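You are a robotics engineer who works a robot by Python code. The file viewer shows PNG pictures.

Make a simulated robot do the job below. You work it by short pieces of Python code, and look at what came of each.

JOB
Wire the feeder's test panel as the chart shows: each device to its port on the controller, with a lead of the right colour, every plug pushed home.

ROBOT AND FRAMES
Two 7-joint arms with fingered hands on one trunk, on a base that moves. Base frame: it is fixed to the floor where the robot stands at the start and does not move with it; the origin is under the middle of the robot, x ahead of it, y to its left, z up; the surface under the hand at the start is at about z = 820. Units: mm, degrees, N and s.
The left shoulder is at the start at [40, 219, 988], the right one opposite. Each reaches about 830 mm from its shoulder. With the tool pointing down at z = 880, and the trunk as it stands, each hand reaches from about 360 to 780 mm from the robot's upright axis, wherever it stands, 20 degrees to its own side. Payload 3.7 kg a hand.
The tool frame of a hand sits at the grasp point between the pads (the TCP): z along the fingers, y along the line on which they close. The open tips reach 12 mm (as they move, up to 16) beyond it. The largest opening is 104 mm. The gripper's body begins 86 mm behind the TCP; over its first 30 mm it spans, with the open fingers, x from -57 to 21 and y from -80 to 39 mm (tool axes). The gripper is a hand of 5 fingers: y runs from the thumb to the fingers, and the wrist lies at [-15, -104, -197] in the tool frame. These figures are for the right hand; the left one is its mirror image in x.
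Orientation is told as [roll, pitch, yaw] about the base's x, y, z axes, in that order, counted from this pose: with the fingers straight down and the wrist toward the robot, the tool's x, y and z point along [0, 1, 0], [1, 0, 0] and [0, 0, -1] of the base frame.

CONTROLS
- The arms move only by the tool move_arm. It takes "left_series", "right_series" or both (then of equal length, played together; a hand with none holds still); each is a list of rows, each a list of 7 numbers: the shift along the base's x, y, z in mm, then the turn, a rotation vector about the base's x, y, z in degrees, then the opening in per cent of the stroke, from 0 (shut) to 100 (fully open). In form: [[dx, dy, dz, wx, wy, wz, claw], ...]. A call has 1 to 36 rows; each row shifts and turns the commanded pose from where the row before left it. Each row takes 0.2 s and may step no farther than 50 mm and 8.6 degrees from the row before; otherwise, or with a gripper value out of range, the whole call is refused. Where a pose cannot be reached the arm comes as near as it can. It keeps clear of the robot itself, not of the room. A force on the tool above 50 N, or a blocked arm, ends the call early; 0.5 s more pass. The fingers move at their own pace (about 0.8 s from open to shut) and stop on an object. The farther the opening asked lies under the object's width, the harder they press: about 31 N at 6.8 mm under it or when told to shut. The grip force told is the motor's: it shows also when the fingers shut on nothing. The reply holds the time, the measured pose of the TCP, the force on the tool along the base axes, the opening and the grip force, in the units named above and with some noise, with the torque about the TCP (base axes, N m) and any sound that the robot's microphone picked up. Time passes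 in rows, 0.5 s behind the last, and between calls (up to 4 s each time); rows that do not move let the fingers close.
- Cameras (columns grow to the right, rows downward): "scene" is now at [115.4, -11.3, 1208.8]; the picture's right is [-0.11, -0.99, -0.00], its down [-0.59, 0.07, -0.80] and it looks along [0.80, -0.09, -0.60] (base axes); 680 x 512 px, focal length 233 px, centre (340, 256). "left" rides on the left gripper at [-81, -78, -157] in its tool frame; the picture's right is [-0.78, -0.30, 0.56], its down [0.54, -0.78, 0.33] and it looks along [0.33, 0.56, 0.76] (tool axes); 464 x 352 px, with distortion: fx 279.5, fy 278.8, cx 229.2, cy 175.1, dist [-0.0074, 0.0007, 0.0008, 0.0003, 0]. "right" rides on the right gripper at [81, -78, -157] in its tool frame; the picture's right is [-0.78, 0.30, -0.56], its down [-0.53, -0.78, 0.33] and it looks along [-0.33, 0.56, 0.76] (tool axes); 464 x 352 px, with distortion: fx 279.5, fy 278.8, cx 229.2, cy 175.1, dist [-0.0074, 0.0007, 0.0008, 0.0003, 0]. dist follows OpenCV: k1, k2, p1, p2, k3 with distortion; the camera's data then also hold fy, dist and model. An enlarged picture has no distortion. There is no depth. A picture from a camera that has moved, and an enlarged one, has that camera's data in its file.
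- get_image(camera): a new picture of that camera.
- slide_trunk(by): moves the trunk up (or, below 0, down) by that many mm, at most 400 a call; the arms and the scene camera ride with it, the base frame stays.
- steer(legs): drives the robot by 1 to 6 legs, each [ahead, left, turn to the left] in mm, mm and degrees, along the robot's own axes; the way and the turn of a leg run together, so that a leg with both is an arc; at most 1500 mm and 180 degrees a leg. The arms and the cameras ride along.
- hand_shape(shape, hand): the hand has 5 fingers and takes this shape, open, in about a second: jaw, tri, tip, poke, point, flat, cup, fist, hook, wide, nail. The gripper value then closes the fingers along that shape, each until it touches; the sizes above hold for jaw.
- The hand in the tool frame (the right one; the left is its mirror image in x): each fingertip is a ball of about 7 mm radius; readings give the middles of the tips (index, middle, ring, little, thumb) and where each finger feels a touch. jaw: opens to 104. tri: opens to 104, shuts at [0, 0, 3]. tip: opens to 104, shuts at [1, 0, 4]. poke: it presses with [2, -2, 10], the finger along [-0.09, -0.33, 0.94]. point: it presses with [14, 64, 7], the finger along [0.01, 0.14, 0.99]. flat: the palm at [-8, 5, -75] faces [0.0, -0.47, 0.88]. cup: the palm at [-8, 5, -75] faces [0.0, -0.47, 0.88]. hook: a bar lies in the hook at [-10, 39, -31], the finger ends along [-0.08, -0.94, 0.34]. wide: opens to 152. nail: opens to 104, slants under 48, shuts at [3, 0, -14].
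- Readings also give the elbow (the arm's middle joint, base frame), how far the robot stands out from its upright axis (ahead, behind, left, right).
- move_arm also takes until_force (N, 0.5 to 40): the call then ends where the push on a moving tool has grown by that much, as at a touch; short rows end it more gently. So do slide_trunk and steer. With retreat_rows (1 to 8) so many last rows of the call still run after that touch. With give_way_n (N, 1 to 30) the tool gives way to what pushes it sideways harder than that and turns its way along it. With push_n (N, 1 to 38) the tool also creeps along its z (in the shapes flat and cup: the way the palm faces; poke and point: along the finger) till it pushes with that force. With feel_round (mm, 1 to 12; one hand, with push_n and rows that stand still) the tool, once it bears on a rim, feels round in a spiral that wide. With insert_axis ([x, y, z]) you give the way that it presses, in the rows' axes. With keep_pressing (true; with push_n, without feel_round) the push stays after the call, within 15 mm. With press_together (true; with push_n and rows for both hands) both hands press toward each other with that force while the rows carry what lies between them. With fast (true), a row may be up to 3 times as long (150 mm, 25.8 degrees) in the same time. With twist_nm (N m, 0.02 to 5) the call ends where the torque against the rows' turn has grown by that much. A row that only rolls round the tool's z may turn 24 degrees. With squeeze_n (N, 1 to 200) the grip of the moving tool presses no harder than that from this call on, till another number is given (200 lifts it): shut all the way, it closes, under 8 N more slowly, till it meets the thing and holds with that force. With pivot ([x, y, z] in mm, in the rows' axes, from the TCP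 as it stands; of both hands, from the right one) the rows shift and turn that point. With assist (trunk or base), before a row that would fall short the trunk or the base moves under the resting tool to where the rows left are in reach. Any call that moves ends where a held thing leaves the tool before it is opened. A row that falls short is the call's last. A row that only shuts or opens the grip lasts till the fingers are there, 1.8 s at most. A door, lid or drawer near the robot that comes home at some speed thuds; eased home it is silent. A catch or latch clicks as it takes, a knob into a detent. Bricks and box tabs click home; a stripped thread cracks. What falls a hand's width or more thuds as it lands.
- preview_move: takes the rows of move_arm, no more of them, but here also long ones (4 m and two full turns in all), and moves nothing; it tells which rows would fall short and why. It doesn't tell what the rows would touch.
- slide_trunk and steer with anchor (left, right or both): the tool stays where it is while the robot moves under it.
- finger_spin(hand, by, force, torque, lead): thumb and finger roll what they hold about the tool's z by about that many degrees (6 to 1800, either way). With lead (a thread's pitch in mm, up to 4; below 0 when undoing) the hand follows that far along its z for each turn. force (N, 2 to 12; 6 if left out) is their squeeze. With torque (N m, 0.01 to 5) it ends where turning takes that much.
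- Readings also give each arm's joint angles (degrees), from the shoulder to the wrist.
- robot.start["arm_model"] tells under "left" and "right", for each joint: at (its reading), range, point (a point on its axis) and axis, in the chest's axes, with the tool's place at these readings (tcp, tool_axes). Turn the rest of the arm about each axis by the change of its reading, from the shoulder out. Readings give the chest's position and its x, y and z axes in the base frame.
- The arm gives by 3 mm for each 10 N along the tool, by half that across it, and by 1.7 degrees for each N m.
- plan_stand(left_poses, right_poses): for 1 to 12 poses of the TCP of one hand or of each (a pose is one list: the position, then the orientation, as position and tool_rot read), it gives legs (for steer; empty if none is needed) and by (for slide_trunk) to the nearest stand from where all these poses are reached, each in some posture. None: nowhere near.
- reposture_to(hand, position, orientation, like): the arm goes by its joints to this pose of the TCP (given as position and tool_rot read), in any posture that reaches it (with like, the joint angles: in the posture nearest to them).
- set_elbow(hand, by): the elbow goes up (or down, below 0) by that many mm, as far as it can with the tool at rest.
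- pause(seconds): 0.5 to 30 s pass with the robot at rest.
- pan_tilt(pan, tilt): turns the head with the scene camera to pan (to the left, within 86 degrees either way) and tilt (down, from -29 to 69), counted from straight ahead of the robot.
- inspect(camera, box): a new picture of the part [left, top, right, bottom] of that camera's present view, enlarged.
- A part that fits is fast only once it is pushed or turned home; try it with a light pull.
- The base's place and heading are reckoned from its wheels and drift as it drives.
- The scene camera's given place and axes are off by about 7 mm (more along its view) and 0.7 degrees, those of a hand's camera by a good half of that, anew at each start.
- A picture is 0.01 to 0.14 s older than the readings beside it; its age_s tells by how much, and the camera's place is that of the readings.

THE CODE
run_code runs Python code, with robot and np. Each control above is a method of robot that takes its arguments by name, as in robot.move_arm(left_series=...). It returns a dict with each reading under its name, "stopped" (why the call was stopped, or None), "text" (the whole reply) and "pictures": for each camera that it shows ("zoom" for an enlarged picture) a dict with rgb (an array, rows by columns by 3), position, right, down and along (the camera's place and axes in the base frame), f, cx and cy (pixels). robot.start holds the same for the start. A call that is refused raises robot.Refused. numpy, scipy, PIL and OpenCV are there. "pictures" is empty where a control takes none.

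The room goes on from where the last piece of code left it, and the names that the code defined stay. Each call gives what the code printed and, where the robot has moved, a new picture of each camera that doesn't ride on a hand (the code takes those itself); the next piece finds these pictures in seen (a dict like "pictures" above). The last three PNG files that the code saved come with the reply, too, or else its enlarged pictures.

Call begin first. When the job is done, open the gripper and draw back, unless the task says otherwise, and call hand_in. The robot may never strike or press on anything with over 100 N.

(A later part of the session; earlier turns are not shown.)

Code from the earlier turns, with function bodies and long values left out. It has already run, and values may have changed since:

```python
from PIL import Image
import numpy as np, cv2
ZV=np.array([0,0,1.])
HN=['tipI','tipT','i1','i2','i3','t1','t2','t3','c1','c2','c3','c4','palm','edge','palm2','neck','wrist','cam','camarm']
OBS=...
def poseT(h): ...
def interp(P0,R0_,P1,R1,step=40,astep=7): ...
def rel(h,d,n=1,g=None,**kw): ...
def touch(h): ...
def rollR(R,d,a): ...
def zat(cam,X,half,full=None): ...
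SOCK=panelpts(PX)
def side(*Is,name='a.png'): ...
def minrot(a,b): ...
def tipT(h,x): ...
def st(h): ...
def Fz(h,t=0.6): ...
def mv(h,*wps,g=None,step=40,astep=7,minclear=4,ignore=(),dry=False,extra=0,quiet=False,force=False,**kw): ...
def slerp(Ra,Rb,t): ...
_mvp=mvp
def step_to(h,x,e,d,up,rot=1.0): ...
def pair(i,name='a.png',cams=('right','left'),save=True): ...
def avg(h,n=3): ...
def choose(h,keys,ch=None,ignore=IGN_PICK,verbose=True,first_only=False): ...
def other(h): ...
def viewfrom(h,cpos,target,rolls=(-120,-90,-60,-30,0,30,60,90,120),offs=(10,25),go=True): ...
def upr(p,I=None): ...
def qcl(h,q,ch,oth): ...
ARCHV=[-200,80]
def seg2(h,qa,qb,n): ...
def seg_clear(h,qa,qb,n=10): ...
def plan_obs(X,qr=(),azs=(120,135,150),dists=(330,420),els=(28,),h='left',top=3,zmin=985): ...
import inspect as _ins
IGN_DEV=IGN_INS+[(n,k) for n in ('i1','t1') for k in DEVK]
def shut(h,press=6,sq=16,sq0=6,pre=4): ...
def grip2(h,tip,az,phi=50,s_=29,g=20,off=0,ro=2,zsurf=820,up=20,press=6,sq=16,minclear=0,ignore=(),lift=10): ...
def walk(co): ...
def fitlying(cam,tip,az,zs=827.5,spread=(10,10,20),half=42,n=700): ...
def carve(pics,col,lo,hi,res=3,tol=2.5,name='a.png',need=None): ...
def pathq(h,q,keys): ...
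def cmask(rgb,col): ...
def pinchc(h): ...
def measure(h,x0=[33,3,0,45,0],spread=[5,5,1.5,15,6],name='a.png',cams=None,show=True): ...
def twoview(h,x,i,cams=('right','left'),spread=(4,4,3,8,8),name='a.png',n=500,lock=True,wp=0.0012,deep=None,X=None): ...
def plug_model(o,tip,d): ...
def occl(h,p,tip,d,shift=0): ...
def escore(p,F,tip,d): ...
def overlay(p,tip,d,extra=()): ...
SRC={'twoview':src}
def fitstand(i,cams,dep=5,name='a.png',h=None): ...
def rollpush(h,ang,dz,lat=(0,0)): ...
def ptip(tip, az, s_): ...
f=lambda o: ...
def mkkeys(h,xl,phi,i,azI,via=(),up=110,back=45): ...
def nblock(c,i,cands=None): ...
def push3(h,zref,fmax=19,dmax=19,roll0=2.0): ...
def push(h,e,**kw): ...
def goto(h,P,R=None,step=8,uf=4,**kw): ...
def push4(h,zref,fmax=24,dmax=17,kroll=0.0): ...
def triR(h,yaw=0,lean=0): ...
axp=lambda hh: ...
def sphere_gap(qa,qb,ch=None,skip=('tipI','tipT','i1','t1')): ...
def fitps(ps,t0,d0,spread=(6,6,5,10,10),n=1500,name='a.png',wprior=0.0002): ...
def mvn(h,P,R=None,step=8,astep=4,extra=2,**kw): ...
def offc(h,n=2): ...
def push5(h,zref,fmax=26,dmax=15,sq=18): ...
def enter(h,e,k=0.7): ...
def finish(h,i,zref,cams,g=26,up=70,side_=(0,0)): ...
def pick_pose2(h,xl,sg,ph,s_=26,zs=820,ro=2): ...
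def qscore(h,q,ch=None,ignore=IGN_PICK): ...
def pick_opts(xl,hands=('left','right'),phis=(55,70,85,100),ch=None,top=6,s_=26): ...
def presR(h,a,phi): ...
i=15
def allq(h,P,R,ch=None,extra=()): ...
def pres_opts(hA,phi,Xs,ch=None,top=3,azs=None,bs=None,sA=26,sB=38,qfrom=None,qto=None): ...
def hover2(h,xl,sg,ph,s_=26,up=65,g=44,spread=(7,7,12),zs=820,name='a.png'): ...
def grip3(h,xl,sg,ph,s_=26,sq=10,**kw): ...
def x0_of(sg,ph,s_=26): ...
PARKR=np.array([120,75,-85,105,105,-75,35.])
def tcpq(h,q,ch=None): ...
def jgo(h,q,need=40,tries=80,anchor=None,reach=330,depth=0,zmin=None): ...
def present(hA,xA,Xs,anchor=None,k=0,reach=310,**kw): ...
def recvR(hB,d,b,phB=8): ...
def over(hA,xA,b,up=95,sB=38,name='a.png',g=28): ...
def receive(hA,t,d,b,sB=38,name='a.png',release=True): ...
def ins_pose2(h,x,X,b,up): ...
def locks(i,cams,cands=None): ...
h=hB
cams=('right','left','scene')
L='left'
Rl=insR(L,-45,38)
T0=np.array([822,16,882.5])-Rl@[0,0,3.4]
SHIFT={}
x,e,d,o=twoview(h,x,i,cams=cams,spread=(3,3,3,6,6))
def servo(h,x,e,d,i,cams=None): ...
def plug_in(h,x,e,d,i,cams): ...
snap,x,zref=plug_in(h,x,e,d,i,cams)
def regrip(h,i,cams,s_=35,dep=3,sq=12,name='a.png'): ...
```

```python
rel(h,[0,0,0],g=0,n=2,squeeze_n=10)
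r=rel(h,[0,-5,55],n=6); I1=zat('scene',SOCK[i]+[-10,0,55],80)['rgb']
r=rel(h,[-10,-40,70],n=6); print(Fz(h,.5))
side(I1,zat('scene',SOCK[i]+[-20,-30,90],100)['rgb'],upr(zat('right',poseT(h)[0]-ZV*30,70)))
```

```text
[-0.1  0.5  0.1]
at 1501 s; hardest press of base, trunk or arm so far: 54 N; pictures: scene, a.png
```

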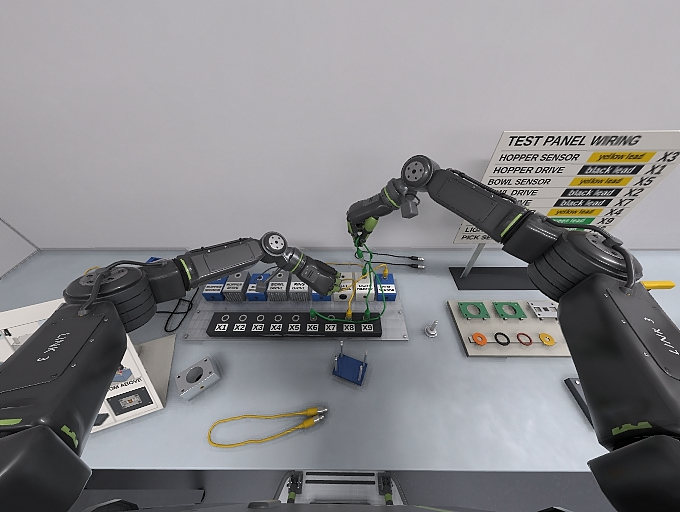

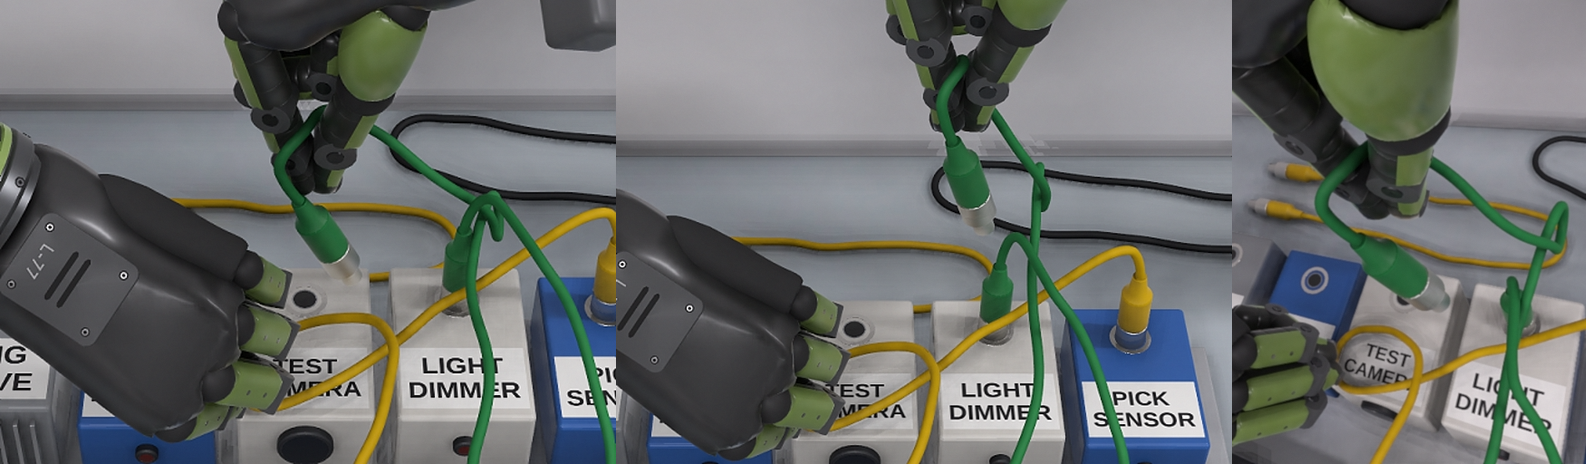

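```python
r=rel(L,[-8,8,30],n=6,until_force=5); r=rel(L,[-30,70,70],n=4)
Pa,Ra=poseT(h); Rb=rollR(Ra,ZV,-35)
mv(h,(np.array([700,-110,1040.]),slerp(Ra,Rb,0.5)),(np.array([575,-130,990.]),Rb),(np.array([570,-135,905.]),Rb),step=25,extra=2)
side(zat('scene',[[520,-220,820],[720,-30,950]],10)['rgb'],upr(zat('right',poseT(h)[0]-ZV*40,70)))
```

```text
sim err 1.4 jm 1 dj 9 (55.6, 'i2', 'post3') [ 60  70 -92 138  37 -42  39]
Traceback (most recent call last):
  File "code264", line 3, in <module>
    mv(h,(np.array([700,-110,1040.]),slerp(Ra,Rb,0.5)),(np.array([575,-130,990.]),Rb),(np.array([570,-135,905.]),Rb),step=25,extra=2)
    ~~^^^^^^^^^^^^^^^^^^^^^^^^^^^^^^^^^^^^^^^^^^^^^^^^^^^^^^^^^^^^^^^^^^^^^^^^^^^^^^^^^^^^^^^^^^^^^^^^^^^^^^^^^^^^^^^^^^^^^^^^^^^^^^^
  File "code48", line 10, in mv
    return mvp(h,poses,g,minclear,ignore,dry,extra,quiet,force,**kw)
  File "code71", line 13, in mvp
    return _mvp(h,poses,*a,**kw)
  File "code48", line 19, in mvp
    if sim['clear'][0]<minclear or (not force and (sim['err']>2 or sim['jm']<2 or sim['dj']>50)): raise RuntimeError('not run: '+ss)
                                                                                                  ^^^^^^^^^^^^^^^^^^^^^^^^^^^^^^^^^^
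RuntimeError: not run: sim err 1.4 jm 1 dj 9 (55.6, 'i2', 'post3') [ 60  70 -92 138  37 -42  39]
at 1504 s; hardest press of base, trunk or arm so far: 54 N; pictures: scene
```

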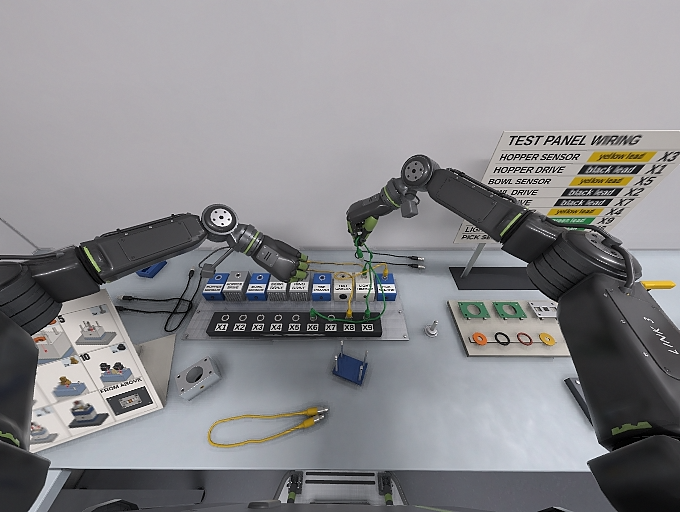

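```python
Pa,Ra=poseT(h); Rb=rollR(Ra,ZV,-10)
mv(h,(np.array([700,-130,1040.]),Ra),(np.array([600,-150,975.]),Rb),(np.array([585,-140,905.]),Rb),step=25,extra=2)
side(zat('scene',[[520,-220,820],[720,-30,950]],10)['rgb'],upr(zat('right',poseT(h)[0]-ZV*40,70)))
```

```text
sim err 0.0 jm 17 dj 6 (54.6, 'i2', 'post3') [ 63  68 -88 125  81 -38 -17]
right T [ 583.1 -140.5  906.5] F [ 0.2 -0.5 -0.4] w 0.0 gf 10.0 q [ 65  69 -90 126  81 -38 -16] clr (55.2, 'i2', 'post3') []
at 1508 s; hardest press of base, trunk or arm so far: 54 N; pictures: scene, a.png
```

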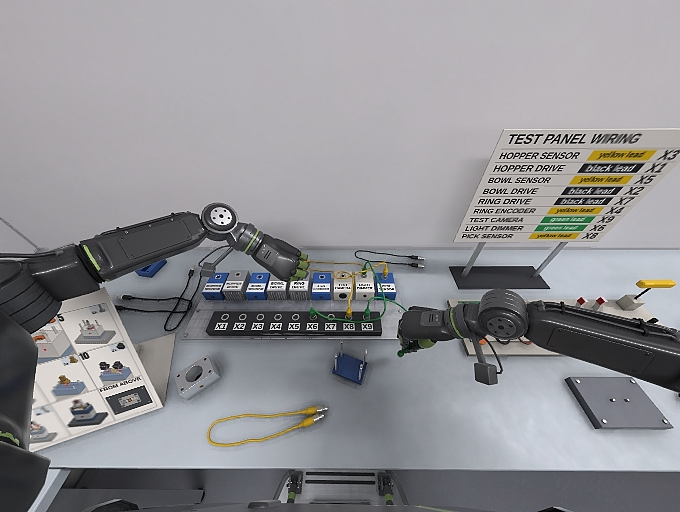

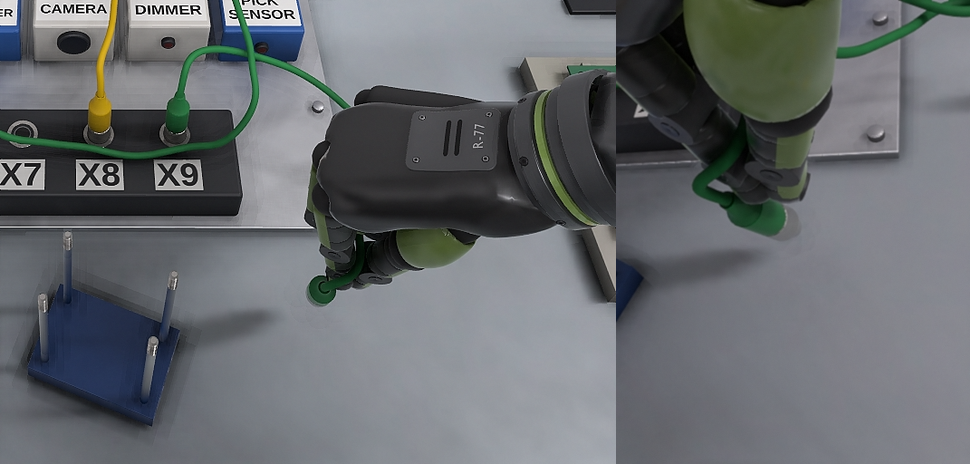

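```python
rel(h,[-25,10,-18],n=4); rel(h,[0,0,-10],n=2); rel(h,[25,-22,-8],n=5); rel(h,[30,-35,-25],n=6); st(h)
I1=zat('scene',[[520,-220,820],[720,-30,950]],10)['rgb']
rel(h,[0,0,0],g=40); rel(h,[0,0,70],n=5); mv(h,(poseT(h)[0]+[30,-60,110],None),quiet=True)
side(I1,zat('scene',[[520,-220,820],[720,-30,950]],10)['rgb'])
```

```text
right T [ 614.1 -188.1  844.7] F [-0.  -0.5 -0.4] w 0.0 gf 8.3 q [ 59  68 -90 111  96 -33 -41] clr (14.5, 'tipT', 'table') []
at 1520 s; hardest press of base, trunk or arm so far: 54 N; pictures: scene, a.png
```

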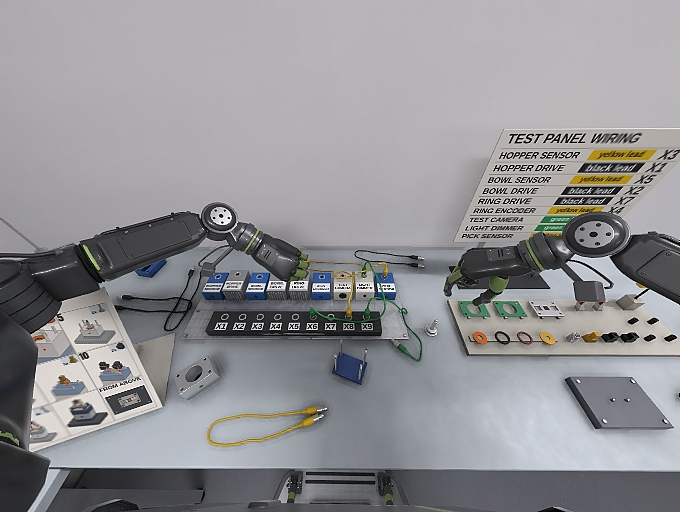

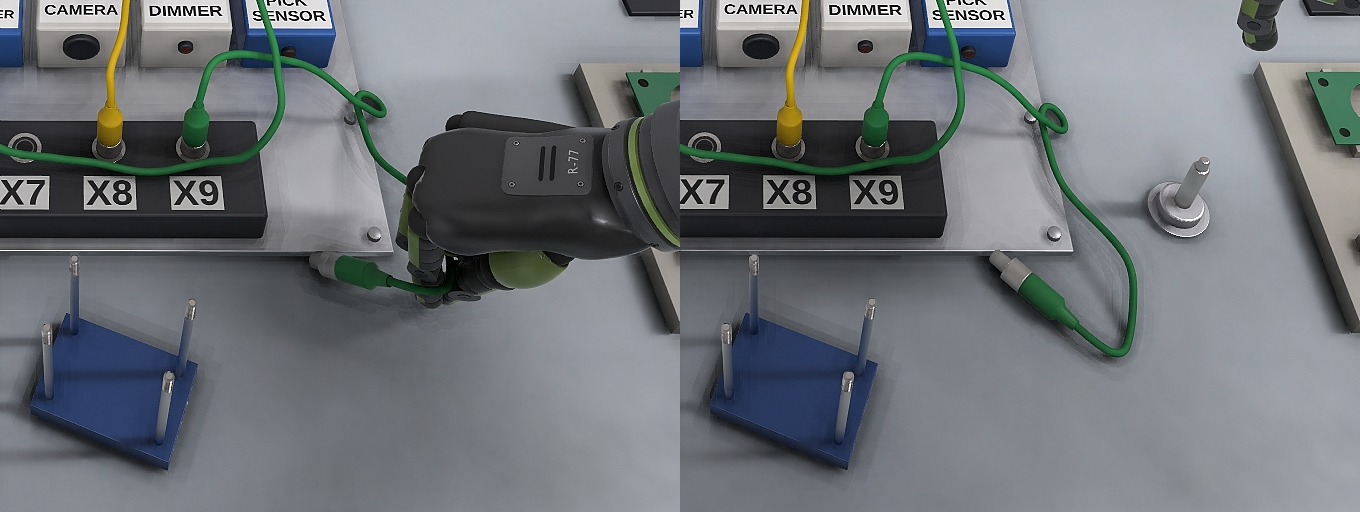

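```python
jgo('right',PARKR)
xG,o3=fitlying('scene',[636,-127],42); side(o3,name='b.png')
po=pick_opts(xG,hands=('left',),phis=(60,75,90),top=4,s_=27)
_,hA,sg,ph,q=po[0]; hB=other(hA)
P,R=pick_pose2(hA,xG,sg,ph,27); q=choose(hA,[(P+ZV*140,R),(P,R)])
PO=pres_opts(hA,x0_of(sg,ph)[3],[(700,-10,1040)],qfrom=q)
jgo(hA,q); xl,ov=hover2(hA,xG,sg,ph,s_=27)
```

```text
right T [ 685.8 -278.4 1258.5] F [0.  0.7 0.3] w 43.1 gf 0.0 q [114  75 -78 106 104 -77  36] clr (119.8, 'i2', 'chart') []
lying [ 641.9 -127.6   44.5] 0.82
72 ('left', -1, 75) [ 50   7 -81  89  41 -55  40] 30 (-2.5, 'tipI', 'plate')
70 ('left', -1, 90) [ 50   2 -84  91  27 -68  43] 25 (-2.4, 'tipI', 'plate')
65 ('left', -1, 60) [ 50  11 -79  84  61 -44  31] 34 (-2.6, 'tipI', 'plate')
choose 89 [ 75   9 -85 100  58 -61  54] -> [ 61   8 -94  89  46 -47  51] jm,j6,cl,dj (31, 47, 49, 5)
choose 86 [  91    8 -103  100   65  -45   64] -> [  75    4 -111   89   48  -36   67] jm,j6,cl,dj (27, 36, 49, 6)
299 [ 700.  -10. 1040.] a -90 [ 10  17 -26 107  98 -22  27] b 80 [ 79  33 -66 105  86 -72 -13] off 80 (27, 'c1', 'tipI')
299 [ 700.  -10. 1040.] a -90 [ 10  17 -26 107  98 -22  27] b 100 [ 79  30 -65  96  99 -76 -40] off 80 (30, 'c1', 'tipI')
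298 [ 700.  -10. 1040.] a -105 [ 16  15 -22  97 111 -42  20] b 60 [ 82  33 -70 111  72 -73  14] off 75 (26, 'c1', 'tipI')
via [ 93   8 -56  87  88 -52 -55] [65.4 12.1]
left T [ 623.3 -147.4  972.6] F [ 0.6 -0.  -0.3] w 0.1 gf 3.2 q [ 73   9 -84 101  57 -62  53] clr (94.7, 'tipT', 'post3') []
lying [ 645.  -125.6   44.3] 0.77
at 1530 s; hardest press of base, trunk or arm so far: 54 N; pictures: scene, b.png, a.png
```

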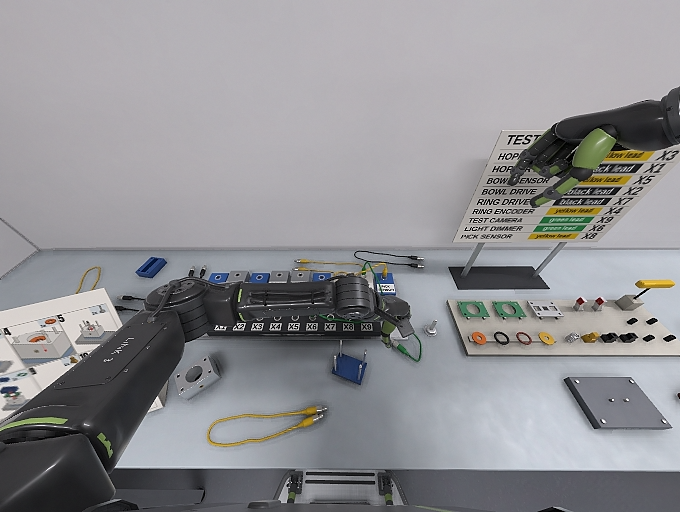

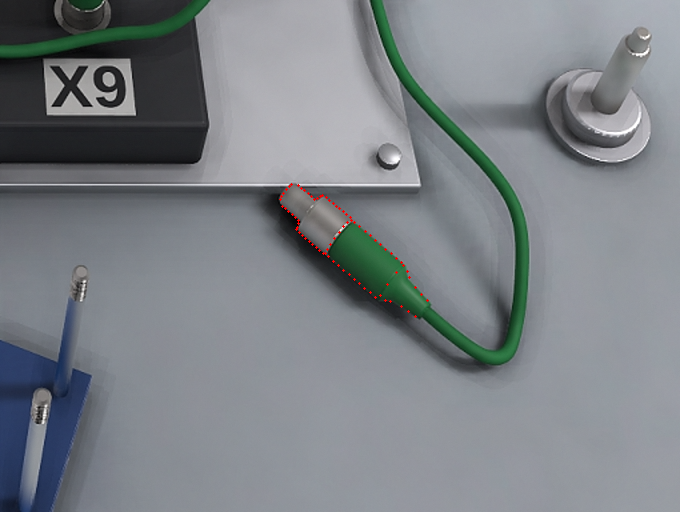

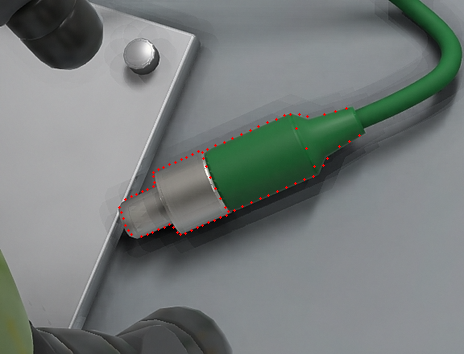

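```python
w=grip3(hA,xl,sg,ph,s_=29,sq=12,g=18,ignore=[('tipI','plate'),('tipT','plate'),('i1','plate')]); print(offc(hA))
if w>4:
    Pa,Ra=poseT(hA); mv(hA,(Pa+[0,0,90],Ra),(np.array([650,-130,1010.]),Ra),step=25,extra=1)
    xA,ov=measure(hA,x0=x0_of(sg,ph,29),name=None)
    o=present(hA,xA,[(700,-10,1040)],anchor=SOCK[8]+ZV*50,sA=29,sB=36)
    xA,ov2=measure(hA,x0=list(xA),spread=[3,3,1.5,20,6],cams=[hA,'scene'],name=None)
    side(ov[0],*ov2,zat('scene',[[600,-200,820],[860,100,900],[700,0,1090]],10)['rgb'])
```

```text
down err [-0.5 -2.4 -0.3] [[4.6, 17.6, 11.7], None, None, None, None] True F [-0.  -0.5  1.1]
  shut w 11.5 12.2 F [ 1.1 -0.7  6.9] z 831.9 [[0.0, 9.5, 5.8], None, None, None, [-0.5, -7.1, 1.6]]
  lifted w 10.1 gf 5.2 tips [[-0.7, 12.2, 4.0], [0.2, -11.3, 2.8]] touch [[-1.0, 8.1, 4.3], [0.9, -6.3, 2.9]]
[0.3 0.  0.4]
sim err 0.0 jm 31 dj 3 (24.8, 'tipI', 'plate') [ 77  11 -80  99  65 -64  47]
left T [ 649.9 -129.1 1010.7] F [-0.4  0.4 -0.1] w 10.1 gf 5.1 q [ 76  11 -79  99  64 -65  47] clr (113.5, 'tipT', 'post3') []
inhand [ 27.4  -4.6   0.7 -79.    6. ] 0.64 w 10.1 gf 5.1
305 [ 700.  -10. 1040.] a -105 [ 32  32 -38 107  88 -37  44] b 80 [ 79  33 -66 105  85 -72 -13] off 85 (19, 't2', 'i1')
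303 [ 700.  -10. 1040.] a -90 [ 30  37 -44 119  44 -28  88] b 100 [ 79  30 -65  96  98 -76 -39] off 80 (18, 't2', 'i1')
299 [ 700.  -10. 1040.] a -105 [ 32  32 -38 107  88 -37  44] b 100 [ 79  30 -65  96  98 -76 -39] off 65 (16, 't2', 'i1')
left T [ 700.8   -6.6 1070.3] F [-0.4 -0.   0.6] w 11.0 gf 6.1 q [ 49  44 -62 107 103 -20  41] clr (53.3, 'fore', 'sign') []
  (posture differs by 24)
w 11.0 gf 4.8 tips [[-0.7, 12.2, 4.0], [0.2, -13.3, 2.7]] touch [[-1.0, 7.4, 4.6], [-0.8, -6.0, 3.8]]
inhand [  25.4   -5.6    3.6 -102.7   -4.7] 1.17 w 11.0 gf 4.8
at 1545 s; hardest press of base, trunk or arm so far: 54 N; pictures: scene, a.png
```

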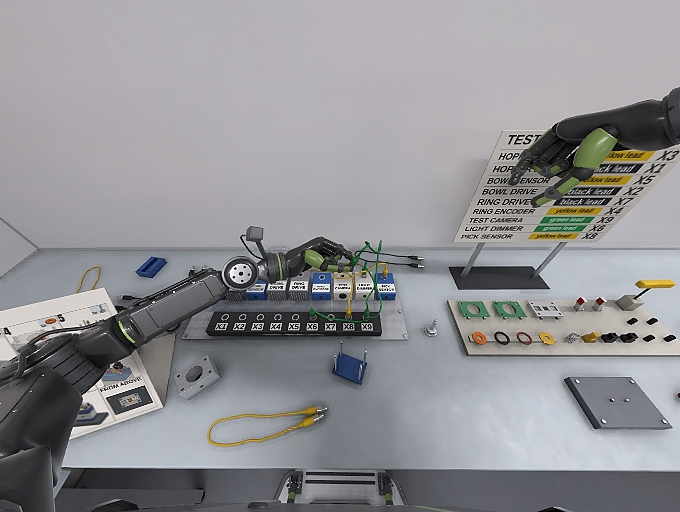

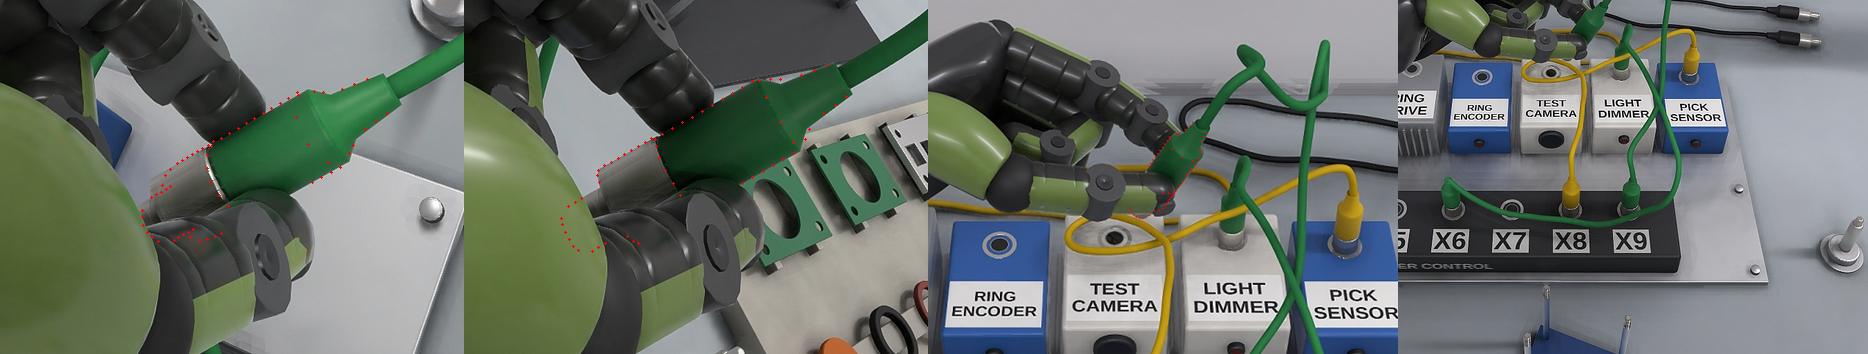

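```python
def upright(hA,xA,X=None):
    P,R=poseT(hA); t,d=tipT(hA,xA); Q=minrot(d,-ZV); X=t if X is None else np.array(X,float)
    c=P+R@pinchc(hA); Pn=c+Q@(P-c)
    _mvp(hA,interp(P,R,Pn,Q@R,15,5),extra=2,quiet=True,force=True); st(hA)
    return measure(hA,x0=list(xA),spread=[3,3,1.5,10,6],cams=[hA,'scene'],name=None)
xA,ov=upright(hA,xA); side(*ov,name='b.png')
tA,dA=over(hA,xA,80,sB=36,up=105); print(tipT(hA,xA))
```

```text
left T [ 701.3   -5.8 1067.2] F [-0.4 -0.4 -0.4] w 10.2 gf 5.5 q [ 22  24 -33  97 129 -32   4] clr (50.8, 'fore', 'alu') []
inhand [  25.4   -6.5    2.9 -103.6   -5.2] 1.1 w 10.2 gf 5.5
right T [ 700.5  -10.7 1232.9] F [ 0.4 -0.3  0.3] w 28.2 gf 0.1 q [ 97  28 -61  94 100 -83 -13] clr (186.5, 'fore', 'chart') []
plug [ 700.3  -11.6 1044.6] [  -0.   -1. -100.] sc 0.67
(array([ 702.8,  -12.9, 1042.3]), array([-0.,  0., -1.]))
at 1552 s; hardest press of base, trunk or arm so far: 54 N; pictures: scene, b.png, a.png
```

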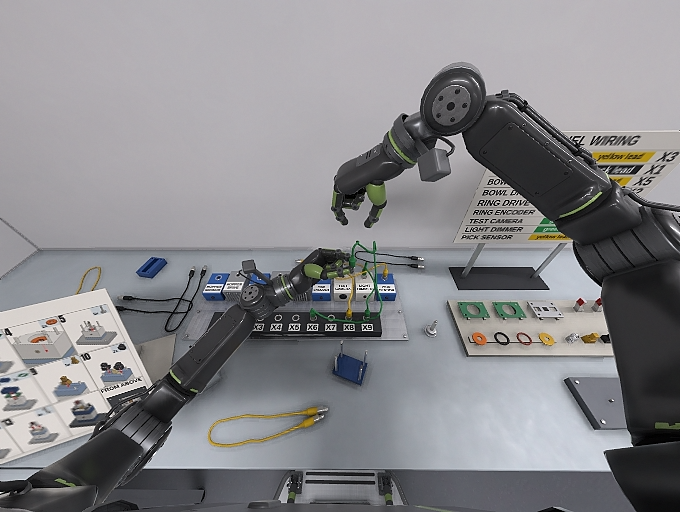

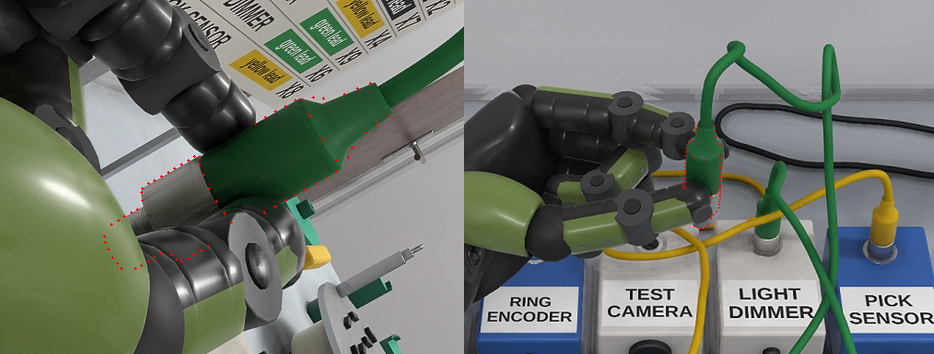

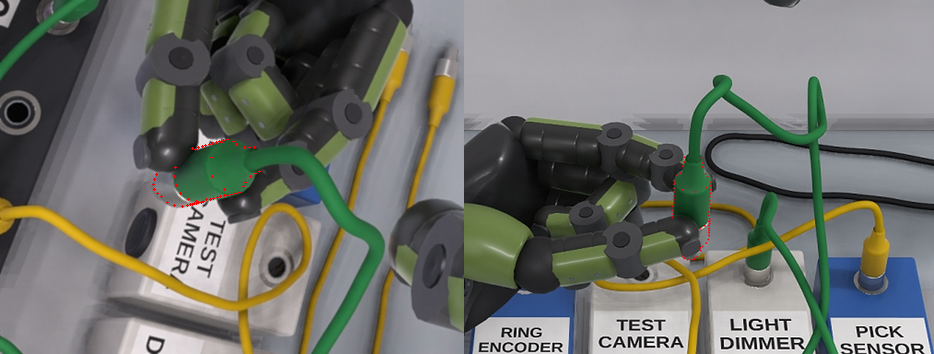

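```python
x=receive(hA,tA,dA,80,sB=34)
```

```text
plug [ 701.6  -11.3 1045.9] [   7.    0. -100.] sc 0.59
  corr [-1.1 -0.   0. ]
  try 0 w 9.9 off [-1.6  0.   0.1] w 9.9 gf 3.5 tips [[1.1, 11.6, 4.1], [0.4, -14.1, 3.3]] touch [[0.8, 6.7, 5.5], [-0.4, -8.6, 2.2]]
  held [-1.1  0.  -1. ] w 5.9 gf 10.2 tips [[1.4, 9.3, 4.8], [-0.1, -14.5, 2.9]] touch [[0.6, 5.9, 4.9], [0.2, -7.9, 2.8]]
  alone w 6.1 gf 10.0 tips [[1.4, 9.3, 4.8], [-0.1, -14.5, 2.9]] touch [[0.6, 6.1, 5.0], [-1.8, -8.1, 2.3]]
inhand [42.2  1.7 -1.3  3.2  2.6] 1.07 w 6.1 gf 10.0
at 1567 s; hardest press of base, trunk or arm so far: 54 N; pictures: scene, a.png
```

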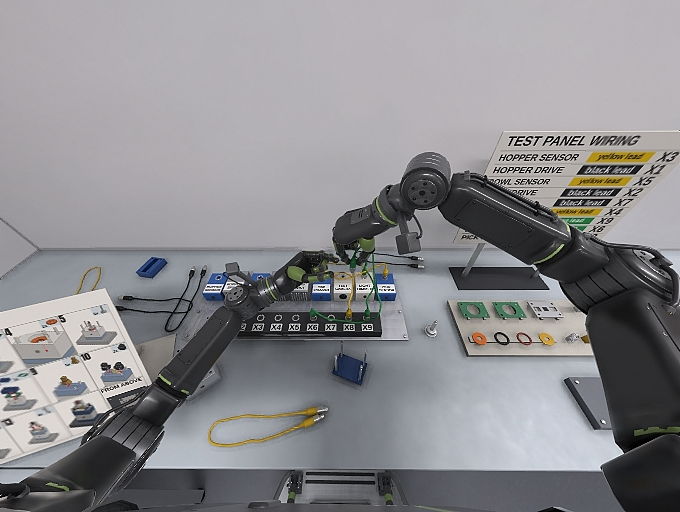

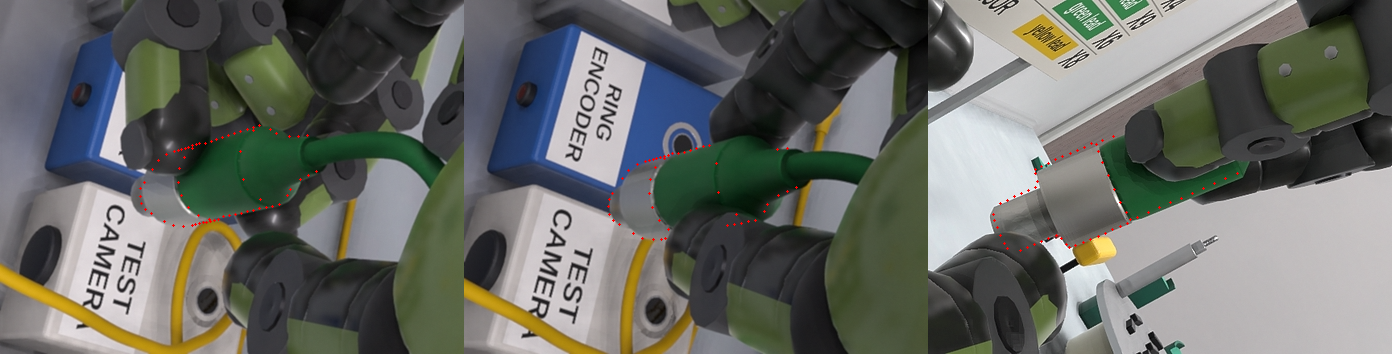

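```python
h=hB; b=80; Pi,Ri=ins_pose2(h,x,SOCK[i],b,14)
Pl_,Rl_=poseT(hA); rel(hA,-Rl_[:,2]*40+[0,20,10],n=3)
mvn(h,np.array([835,-55,1065.]),Ri,step=25)
rel(L,[0,0,0],g=0,squeeze_n=3); keys=[(T0+[-40,50,110],Rl),(T0+[0,0,45],Rl),(T0,Rl),(T0+[-42,22,2],Rl)]
q=choose(L,keys,ignore=IGN_DEV,verbose=False); jgo(L,q); mvn(L,keys[1][0],Rl,step=20)
side(*[upr(zat(c,SOCK[i]+[-10,10,20],60)) for c in cams]); print(avg(h,1))
```

```text
via [ 63  29 -61  89 139 -57 -59] [37.7  0.8]
left T [780.9  68.7 995.1] F [0.  0.6 0.8] w 0.0 gf 3.2 q [  82   36  -90   78  132  -58 -122] clr (79.5, 'fore', 'sign') []
w 6.2 gf 10.0 tips [[1.4, 9.3, 4.8], [-0.1, -14.5, 2.9]] touch [[1.6, 5.1, 4.7], [0.0, -9.3, 2.8]]
at 1578 s; hardest press of base, trunk or arm so far: 54 N; pictures: scene, a.png
```

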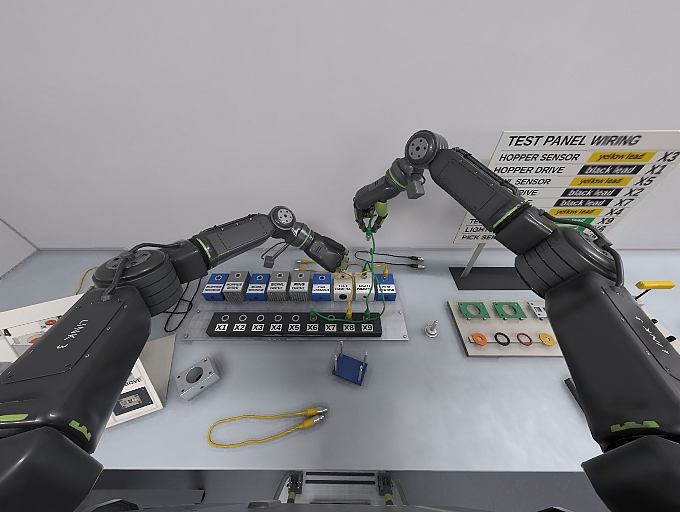

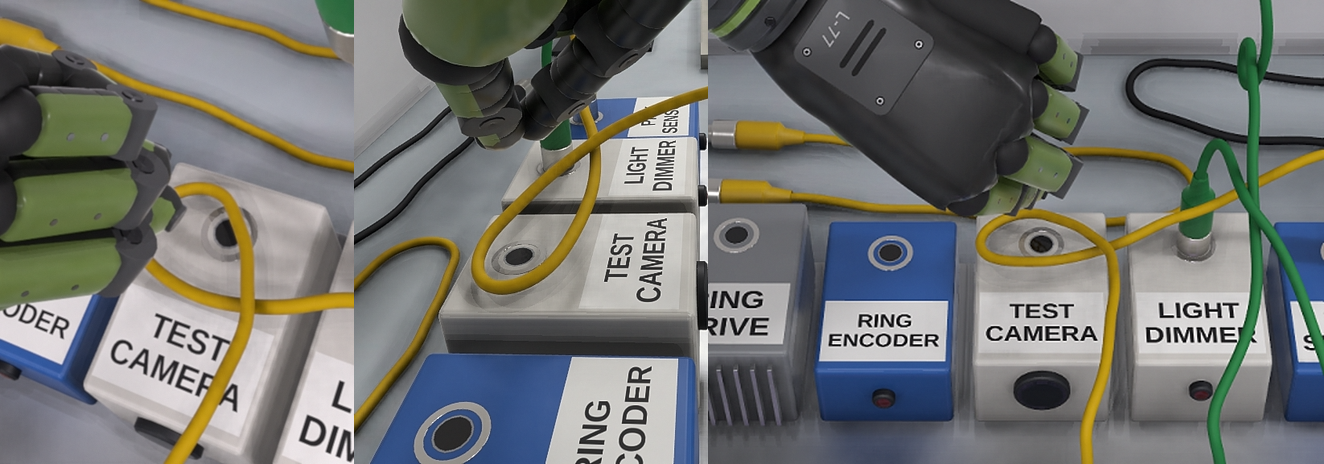

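```python
src=_ins.getsource(push5).replace("sq=18","sq=13"); exec(src); SRC['push5']=src
goto(L,T0+[0,0,20],uf=None); goto(L,T0,uf=2.5,step=5)
r=rel(L,[-44,20,1],n=9,until_force=6)
mvn(h,Pi+[0,0,60],Ri,step=20,ignore=IGN_DEV); SHIFT={}; locks(i,cams)
mvn(h,Pi,Ri,step=12,ignore=IGN_DEV)
x,e,d,o=twoview(h,x,i,cams=cams,spread=(3,3,3,6,6)); print(offc(h,1))
snap,x,zref=plug_in(h,x,e,d,i,cams)
```

```text
lock right 0.46 [-0.9 -0.7 -0.5]
  lock left 0.52 [-0.2 -0.  -0.2]
  lock scene 0.41 [-0.2  0.1 -0.1]
[('right', 0.3, [-1.1, 0.2, -0.3]), ('left', 0.44, [-0.3, -0.0, -0.3]), ('scene', 0.38, [-0.1, 0.1, -0.1])] 
  tip-sock [-0.8 -3.1 17.1] tilt [ 1.4 -0.6] sc 0.54 x [38.2 -0.5 -3.   1.7  2.2]
[-1.3  0.  -0.2]
[('right', 0.24, [-1.1, 0.2, -0.3]), ('left', 0.3, [-0.3, -0.0, -0.3]), ('scene', 0.27, [-0.1, 0.2, -0.1])] 
  tip-sock [-0.5  0.2  3.5] tilt [ 1.2 -0.5] sc 0.58 x [38.  -0.6 -2.9  1.1  2.3]
  enter depth 2.5 [] w 6.1 [-0.1 -0.5  0.6]
  push 2.2 F [-0.5 -0.2  3. ] [] w 5.7 13.2 x 3.2 -2.2 tx [1.4, -1.1] 
  push 3.4 F [-0.2  0.9  2.7] [] w 5.7 13.1 x 3.2 -2.2 tx [2.5, -0.7] 
  push 4.1 F [ 0.6 -0.4  4.7] [] w 5.7 13.2 x 3.2 -2.2 tx [2.0, -0.7] 
  push 4.5 F [-1.   0.3  7.3] [] w 5.7 12.5 x 3.2 -3.1 tx [2.0, -1.9] 
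  push 6.3 F [-0.3  0.7  8.2] [] w 5.7 12.4 x 3.2 -3.1 tx [1.9, -2.5] 
  push 5.4 F [-0.4  0.1 11.4] [] w 5.7 13.1 x 3.2 -3.1 tx [2.4, -2.0] 
  push 6.6 F [-0.5 -0.2 11.2] [] w 5.7 13.2 x 3.2 -3.0 tx [2.0, -1.8] 
  push 9.1 F [-0.6  0.7  9.2] ['heard: snap'] w 5.7 13.0 x 3.2 -2.7 tx [1.7, -2.1]
at 1601 s; hardest press of base, trunk or arm so far: 54 N; pictures: scene, a.png, b.png
```

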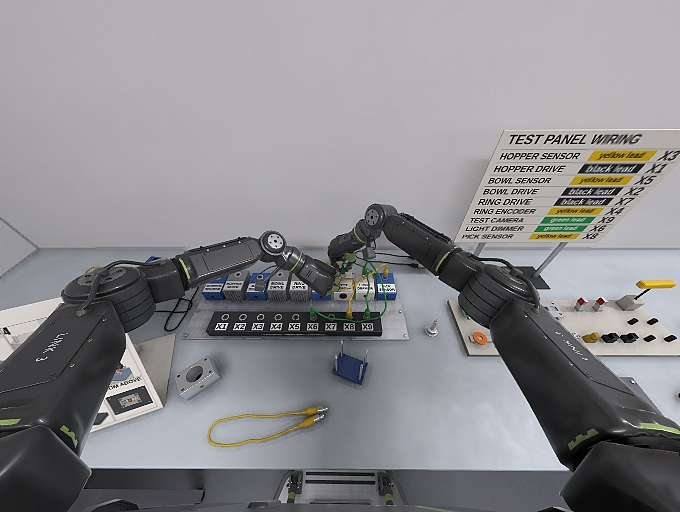

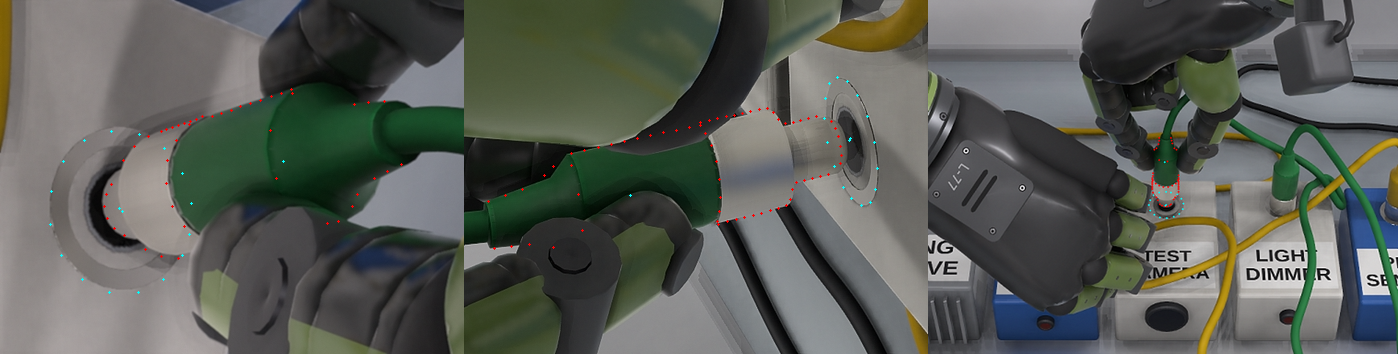

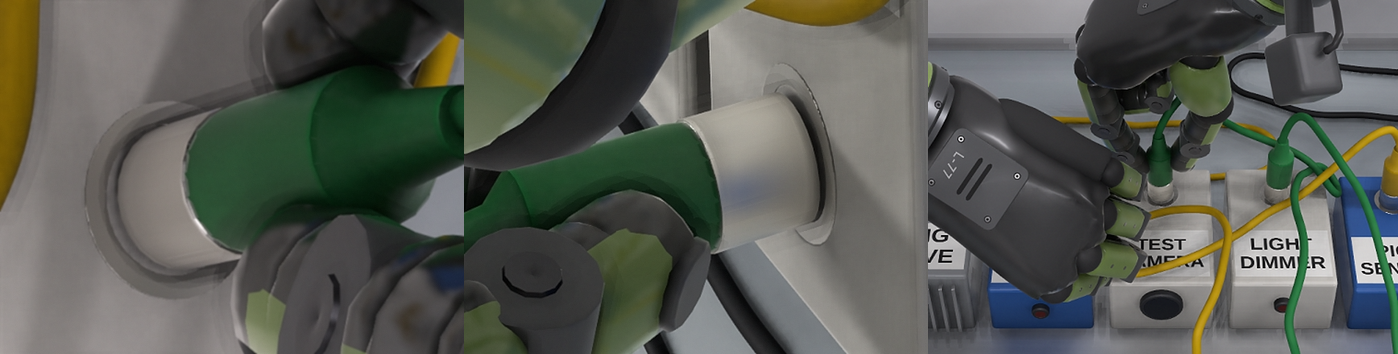

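```python
finish(h,i,zref,cams,up=90)
r=rel(L,[-8,8,30],n=6,until_force=5); r=rel(L,[-30,70,70],n=4)
rel('right',[-20,-20,70],n=4); jgo('right',PARKR); ARCHV[1]=120
z=zat('scene',[[540,-230,820],[960,250,820],[860,-150,1000]],10); Image.fromarray(z['rgb']).resize((1190,896),Image.LANCZOS).save('b.png')
```

```text
pull depth 1.0 F [-0.1  1.7  1.8] ['heard: pop']
  seat depth 10.1 F [ 1.4 -0.1 14.3] w 5.2
right T [834.   11.  990.8] F [-0.5 -0.5 -0.2] w 28.6 gf 0.0 q [ 76  13 -67  57  88 -71 -43] clr (61.7, 'tipI', 'plug15') []
standing [ 0.1 -0.   6.8 -2.4  2.8] 0.65
right T [ 688.4 -275.9 1264.5] F [-0.3  0.7 -0.2] w 28.6 gf 0.0 q [117  74 -81 105 104 -77  36] clr (116.7, 'i2', 'chart') []
at 1628 s; hardest press of base, trunk or arm so far: 54 N; pictures: scene, a.png, b.png
```

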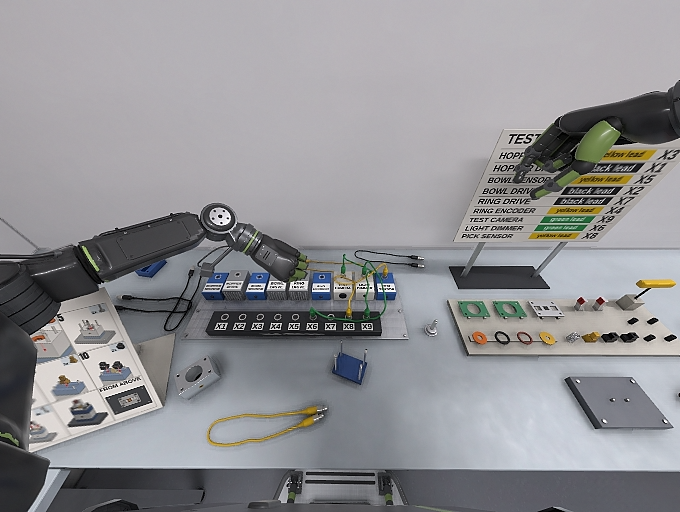

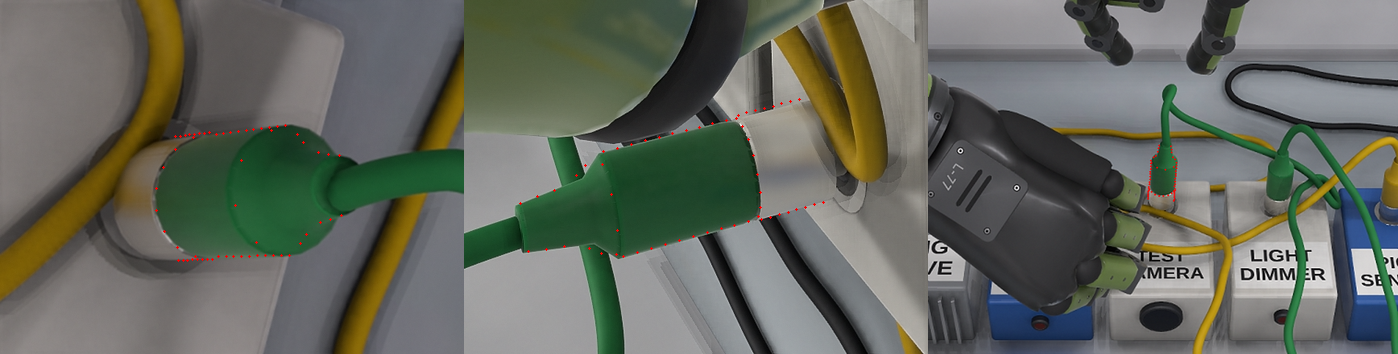

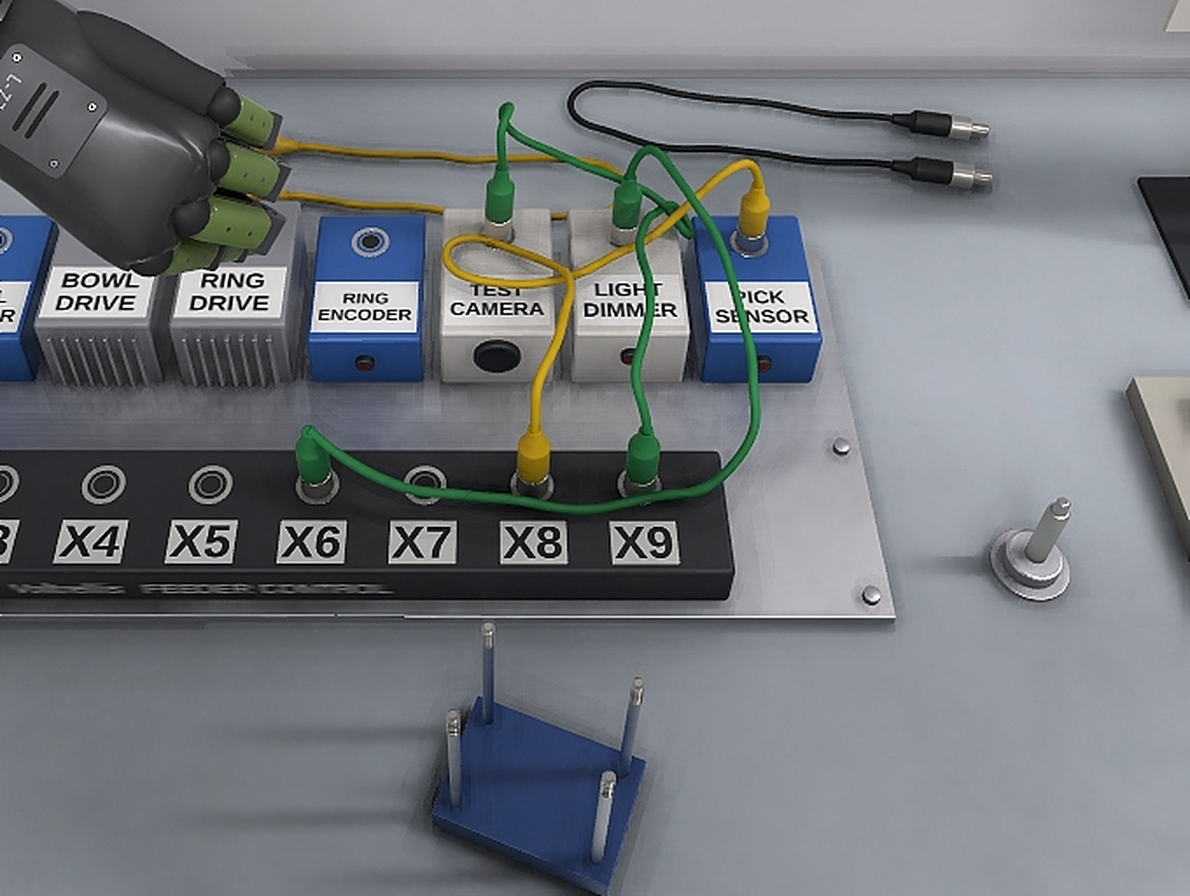

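```python
viewfrom('right',SOCK[i]+[-20,-200,110] if False else SOCK[i]+[-170,-120,170],SOCK[i],go=False)
side(upr(zat('left',SOCK[i]+[-5,0,15],30)),zat('scene',SOCK[i]+[-5,0,15],30)['rgb'])
```

```text
view 63 [ 77.  34. -88.  99.  62. -34. -56.]
at 1628 s; hardest press of base, trunk or arm so far: 54 N; pictures: a.png
```

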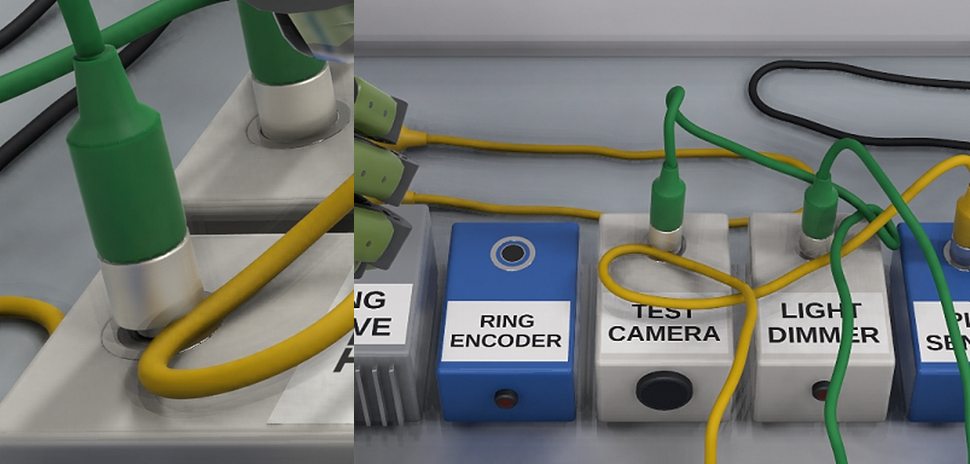

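```python
T0=np.array([808,18,881.5])-Rl@[0,0,3.4]
goto(L,T0+[-5,10,50],uf=None,step=20); goto(L,T0+[0,0,20],uf=None); goto(L,T0,uf=2.5,step=5); print(poseT(L)[0]-T0,touch(L))
r=rel(L,[-28,8,0],n=7,until_force=6); print(r['stopped'])
h='right'; Rb=recvR(h,-ZV,80,5); Pb=SOCK[i]+ZV*(34-6.8+3.4)
q=choose(h,[(Pb+[10,-15,135],Rb),(Pb,Rb)],verbose=False,ignore=IGN_DEV+[(n,'plug15') for n in HN]); jgo(h,q)
OBS.pop('plug15',None); mvn(h,Pb+[0,0,75],Rb,step=20,g=26)
SHIFT={}; locks(i,cams); y,(t,d)=fitstand(i,cams,dep=6.8)
```

```text
[ 0.8 -0.4  1.3] None
None
right T [ 843.1   -5.9 1038.5] F [-0.2 -0.9 -0.1] w 28.6 gf 0.1 q [ 76  15 -58  60  84 -76 -43] clr (96.1, 'edge', 'wall') []
  lock right on 14 0.64 [-1.5 -0.9 -1.1]
  lock left on 14 0.38 [1.4 1.1 0.3]
  no lock scene 0.13
standing [ 0.6  0.1  7.  -2.9  1.3] 0.59
at 1643 s; hardest press of base, trunk or arm so far: 54 N; pictures: scene, a.png
```

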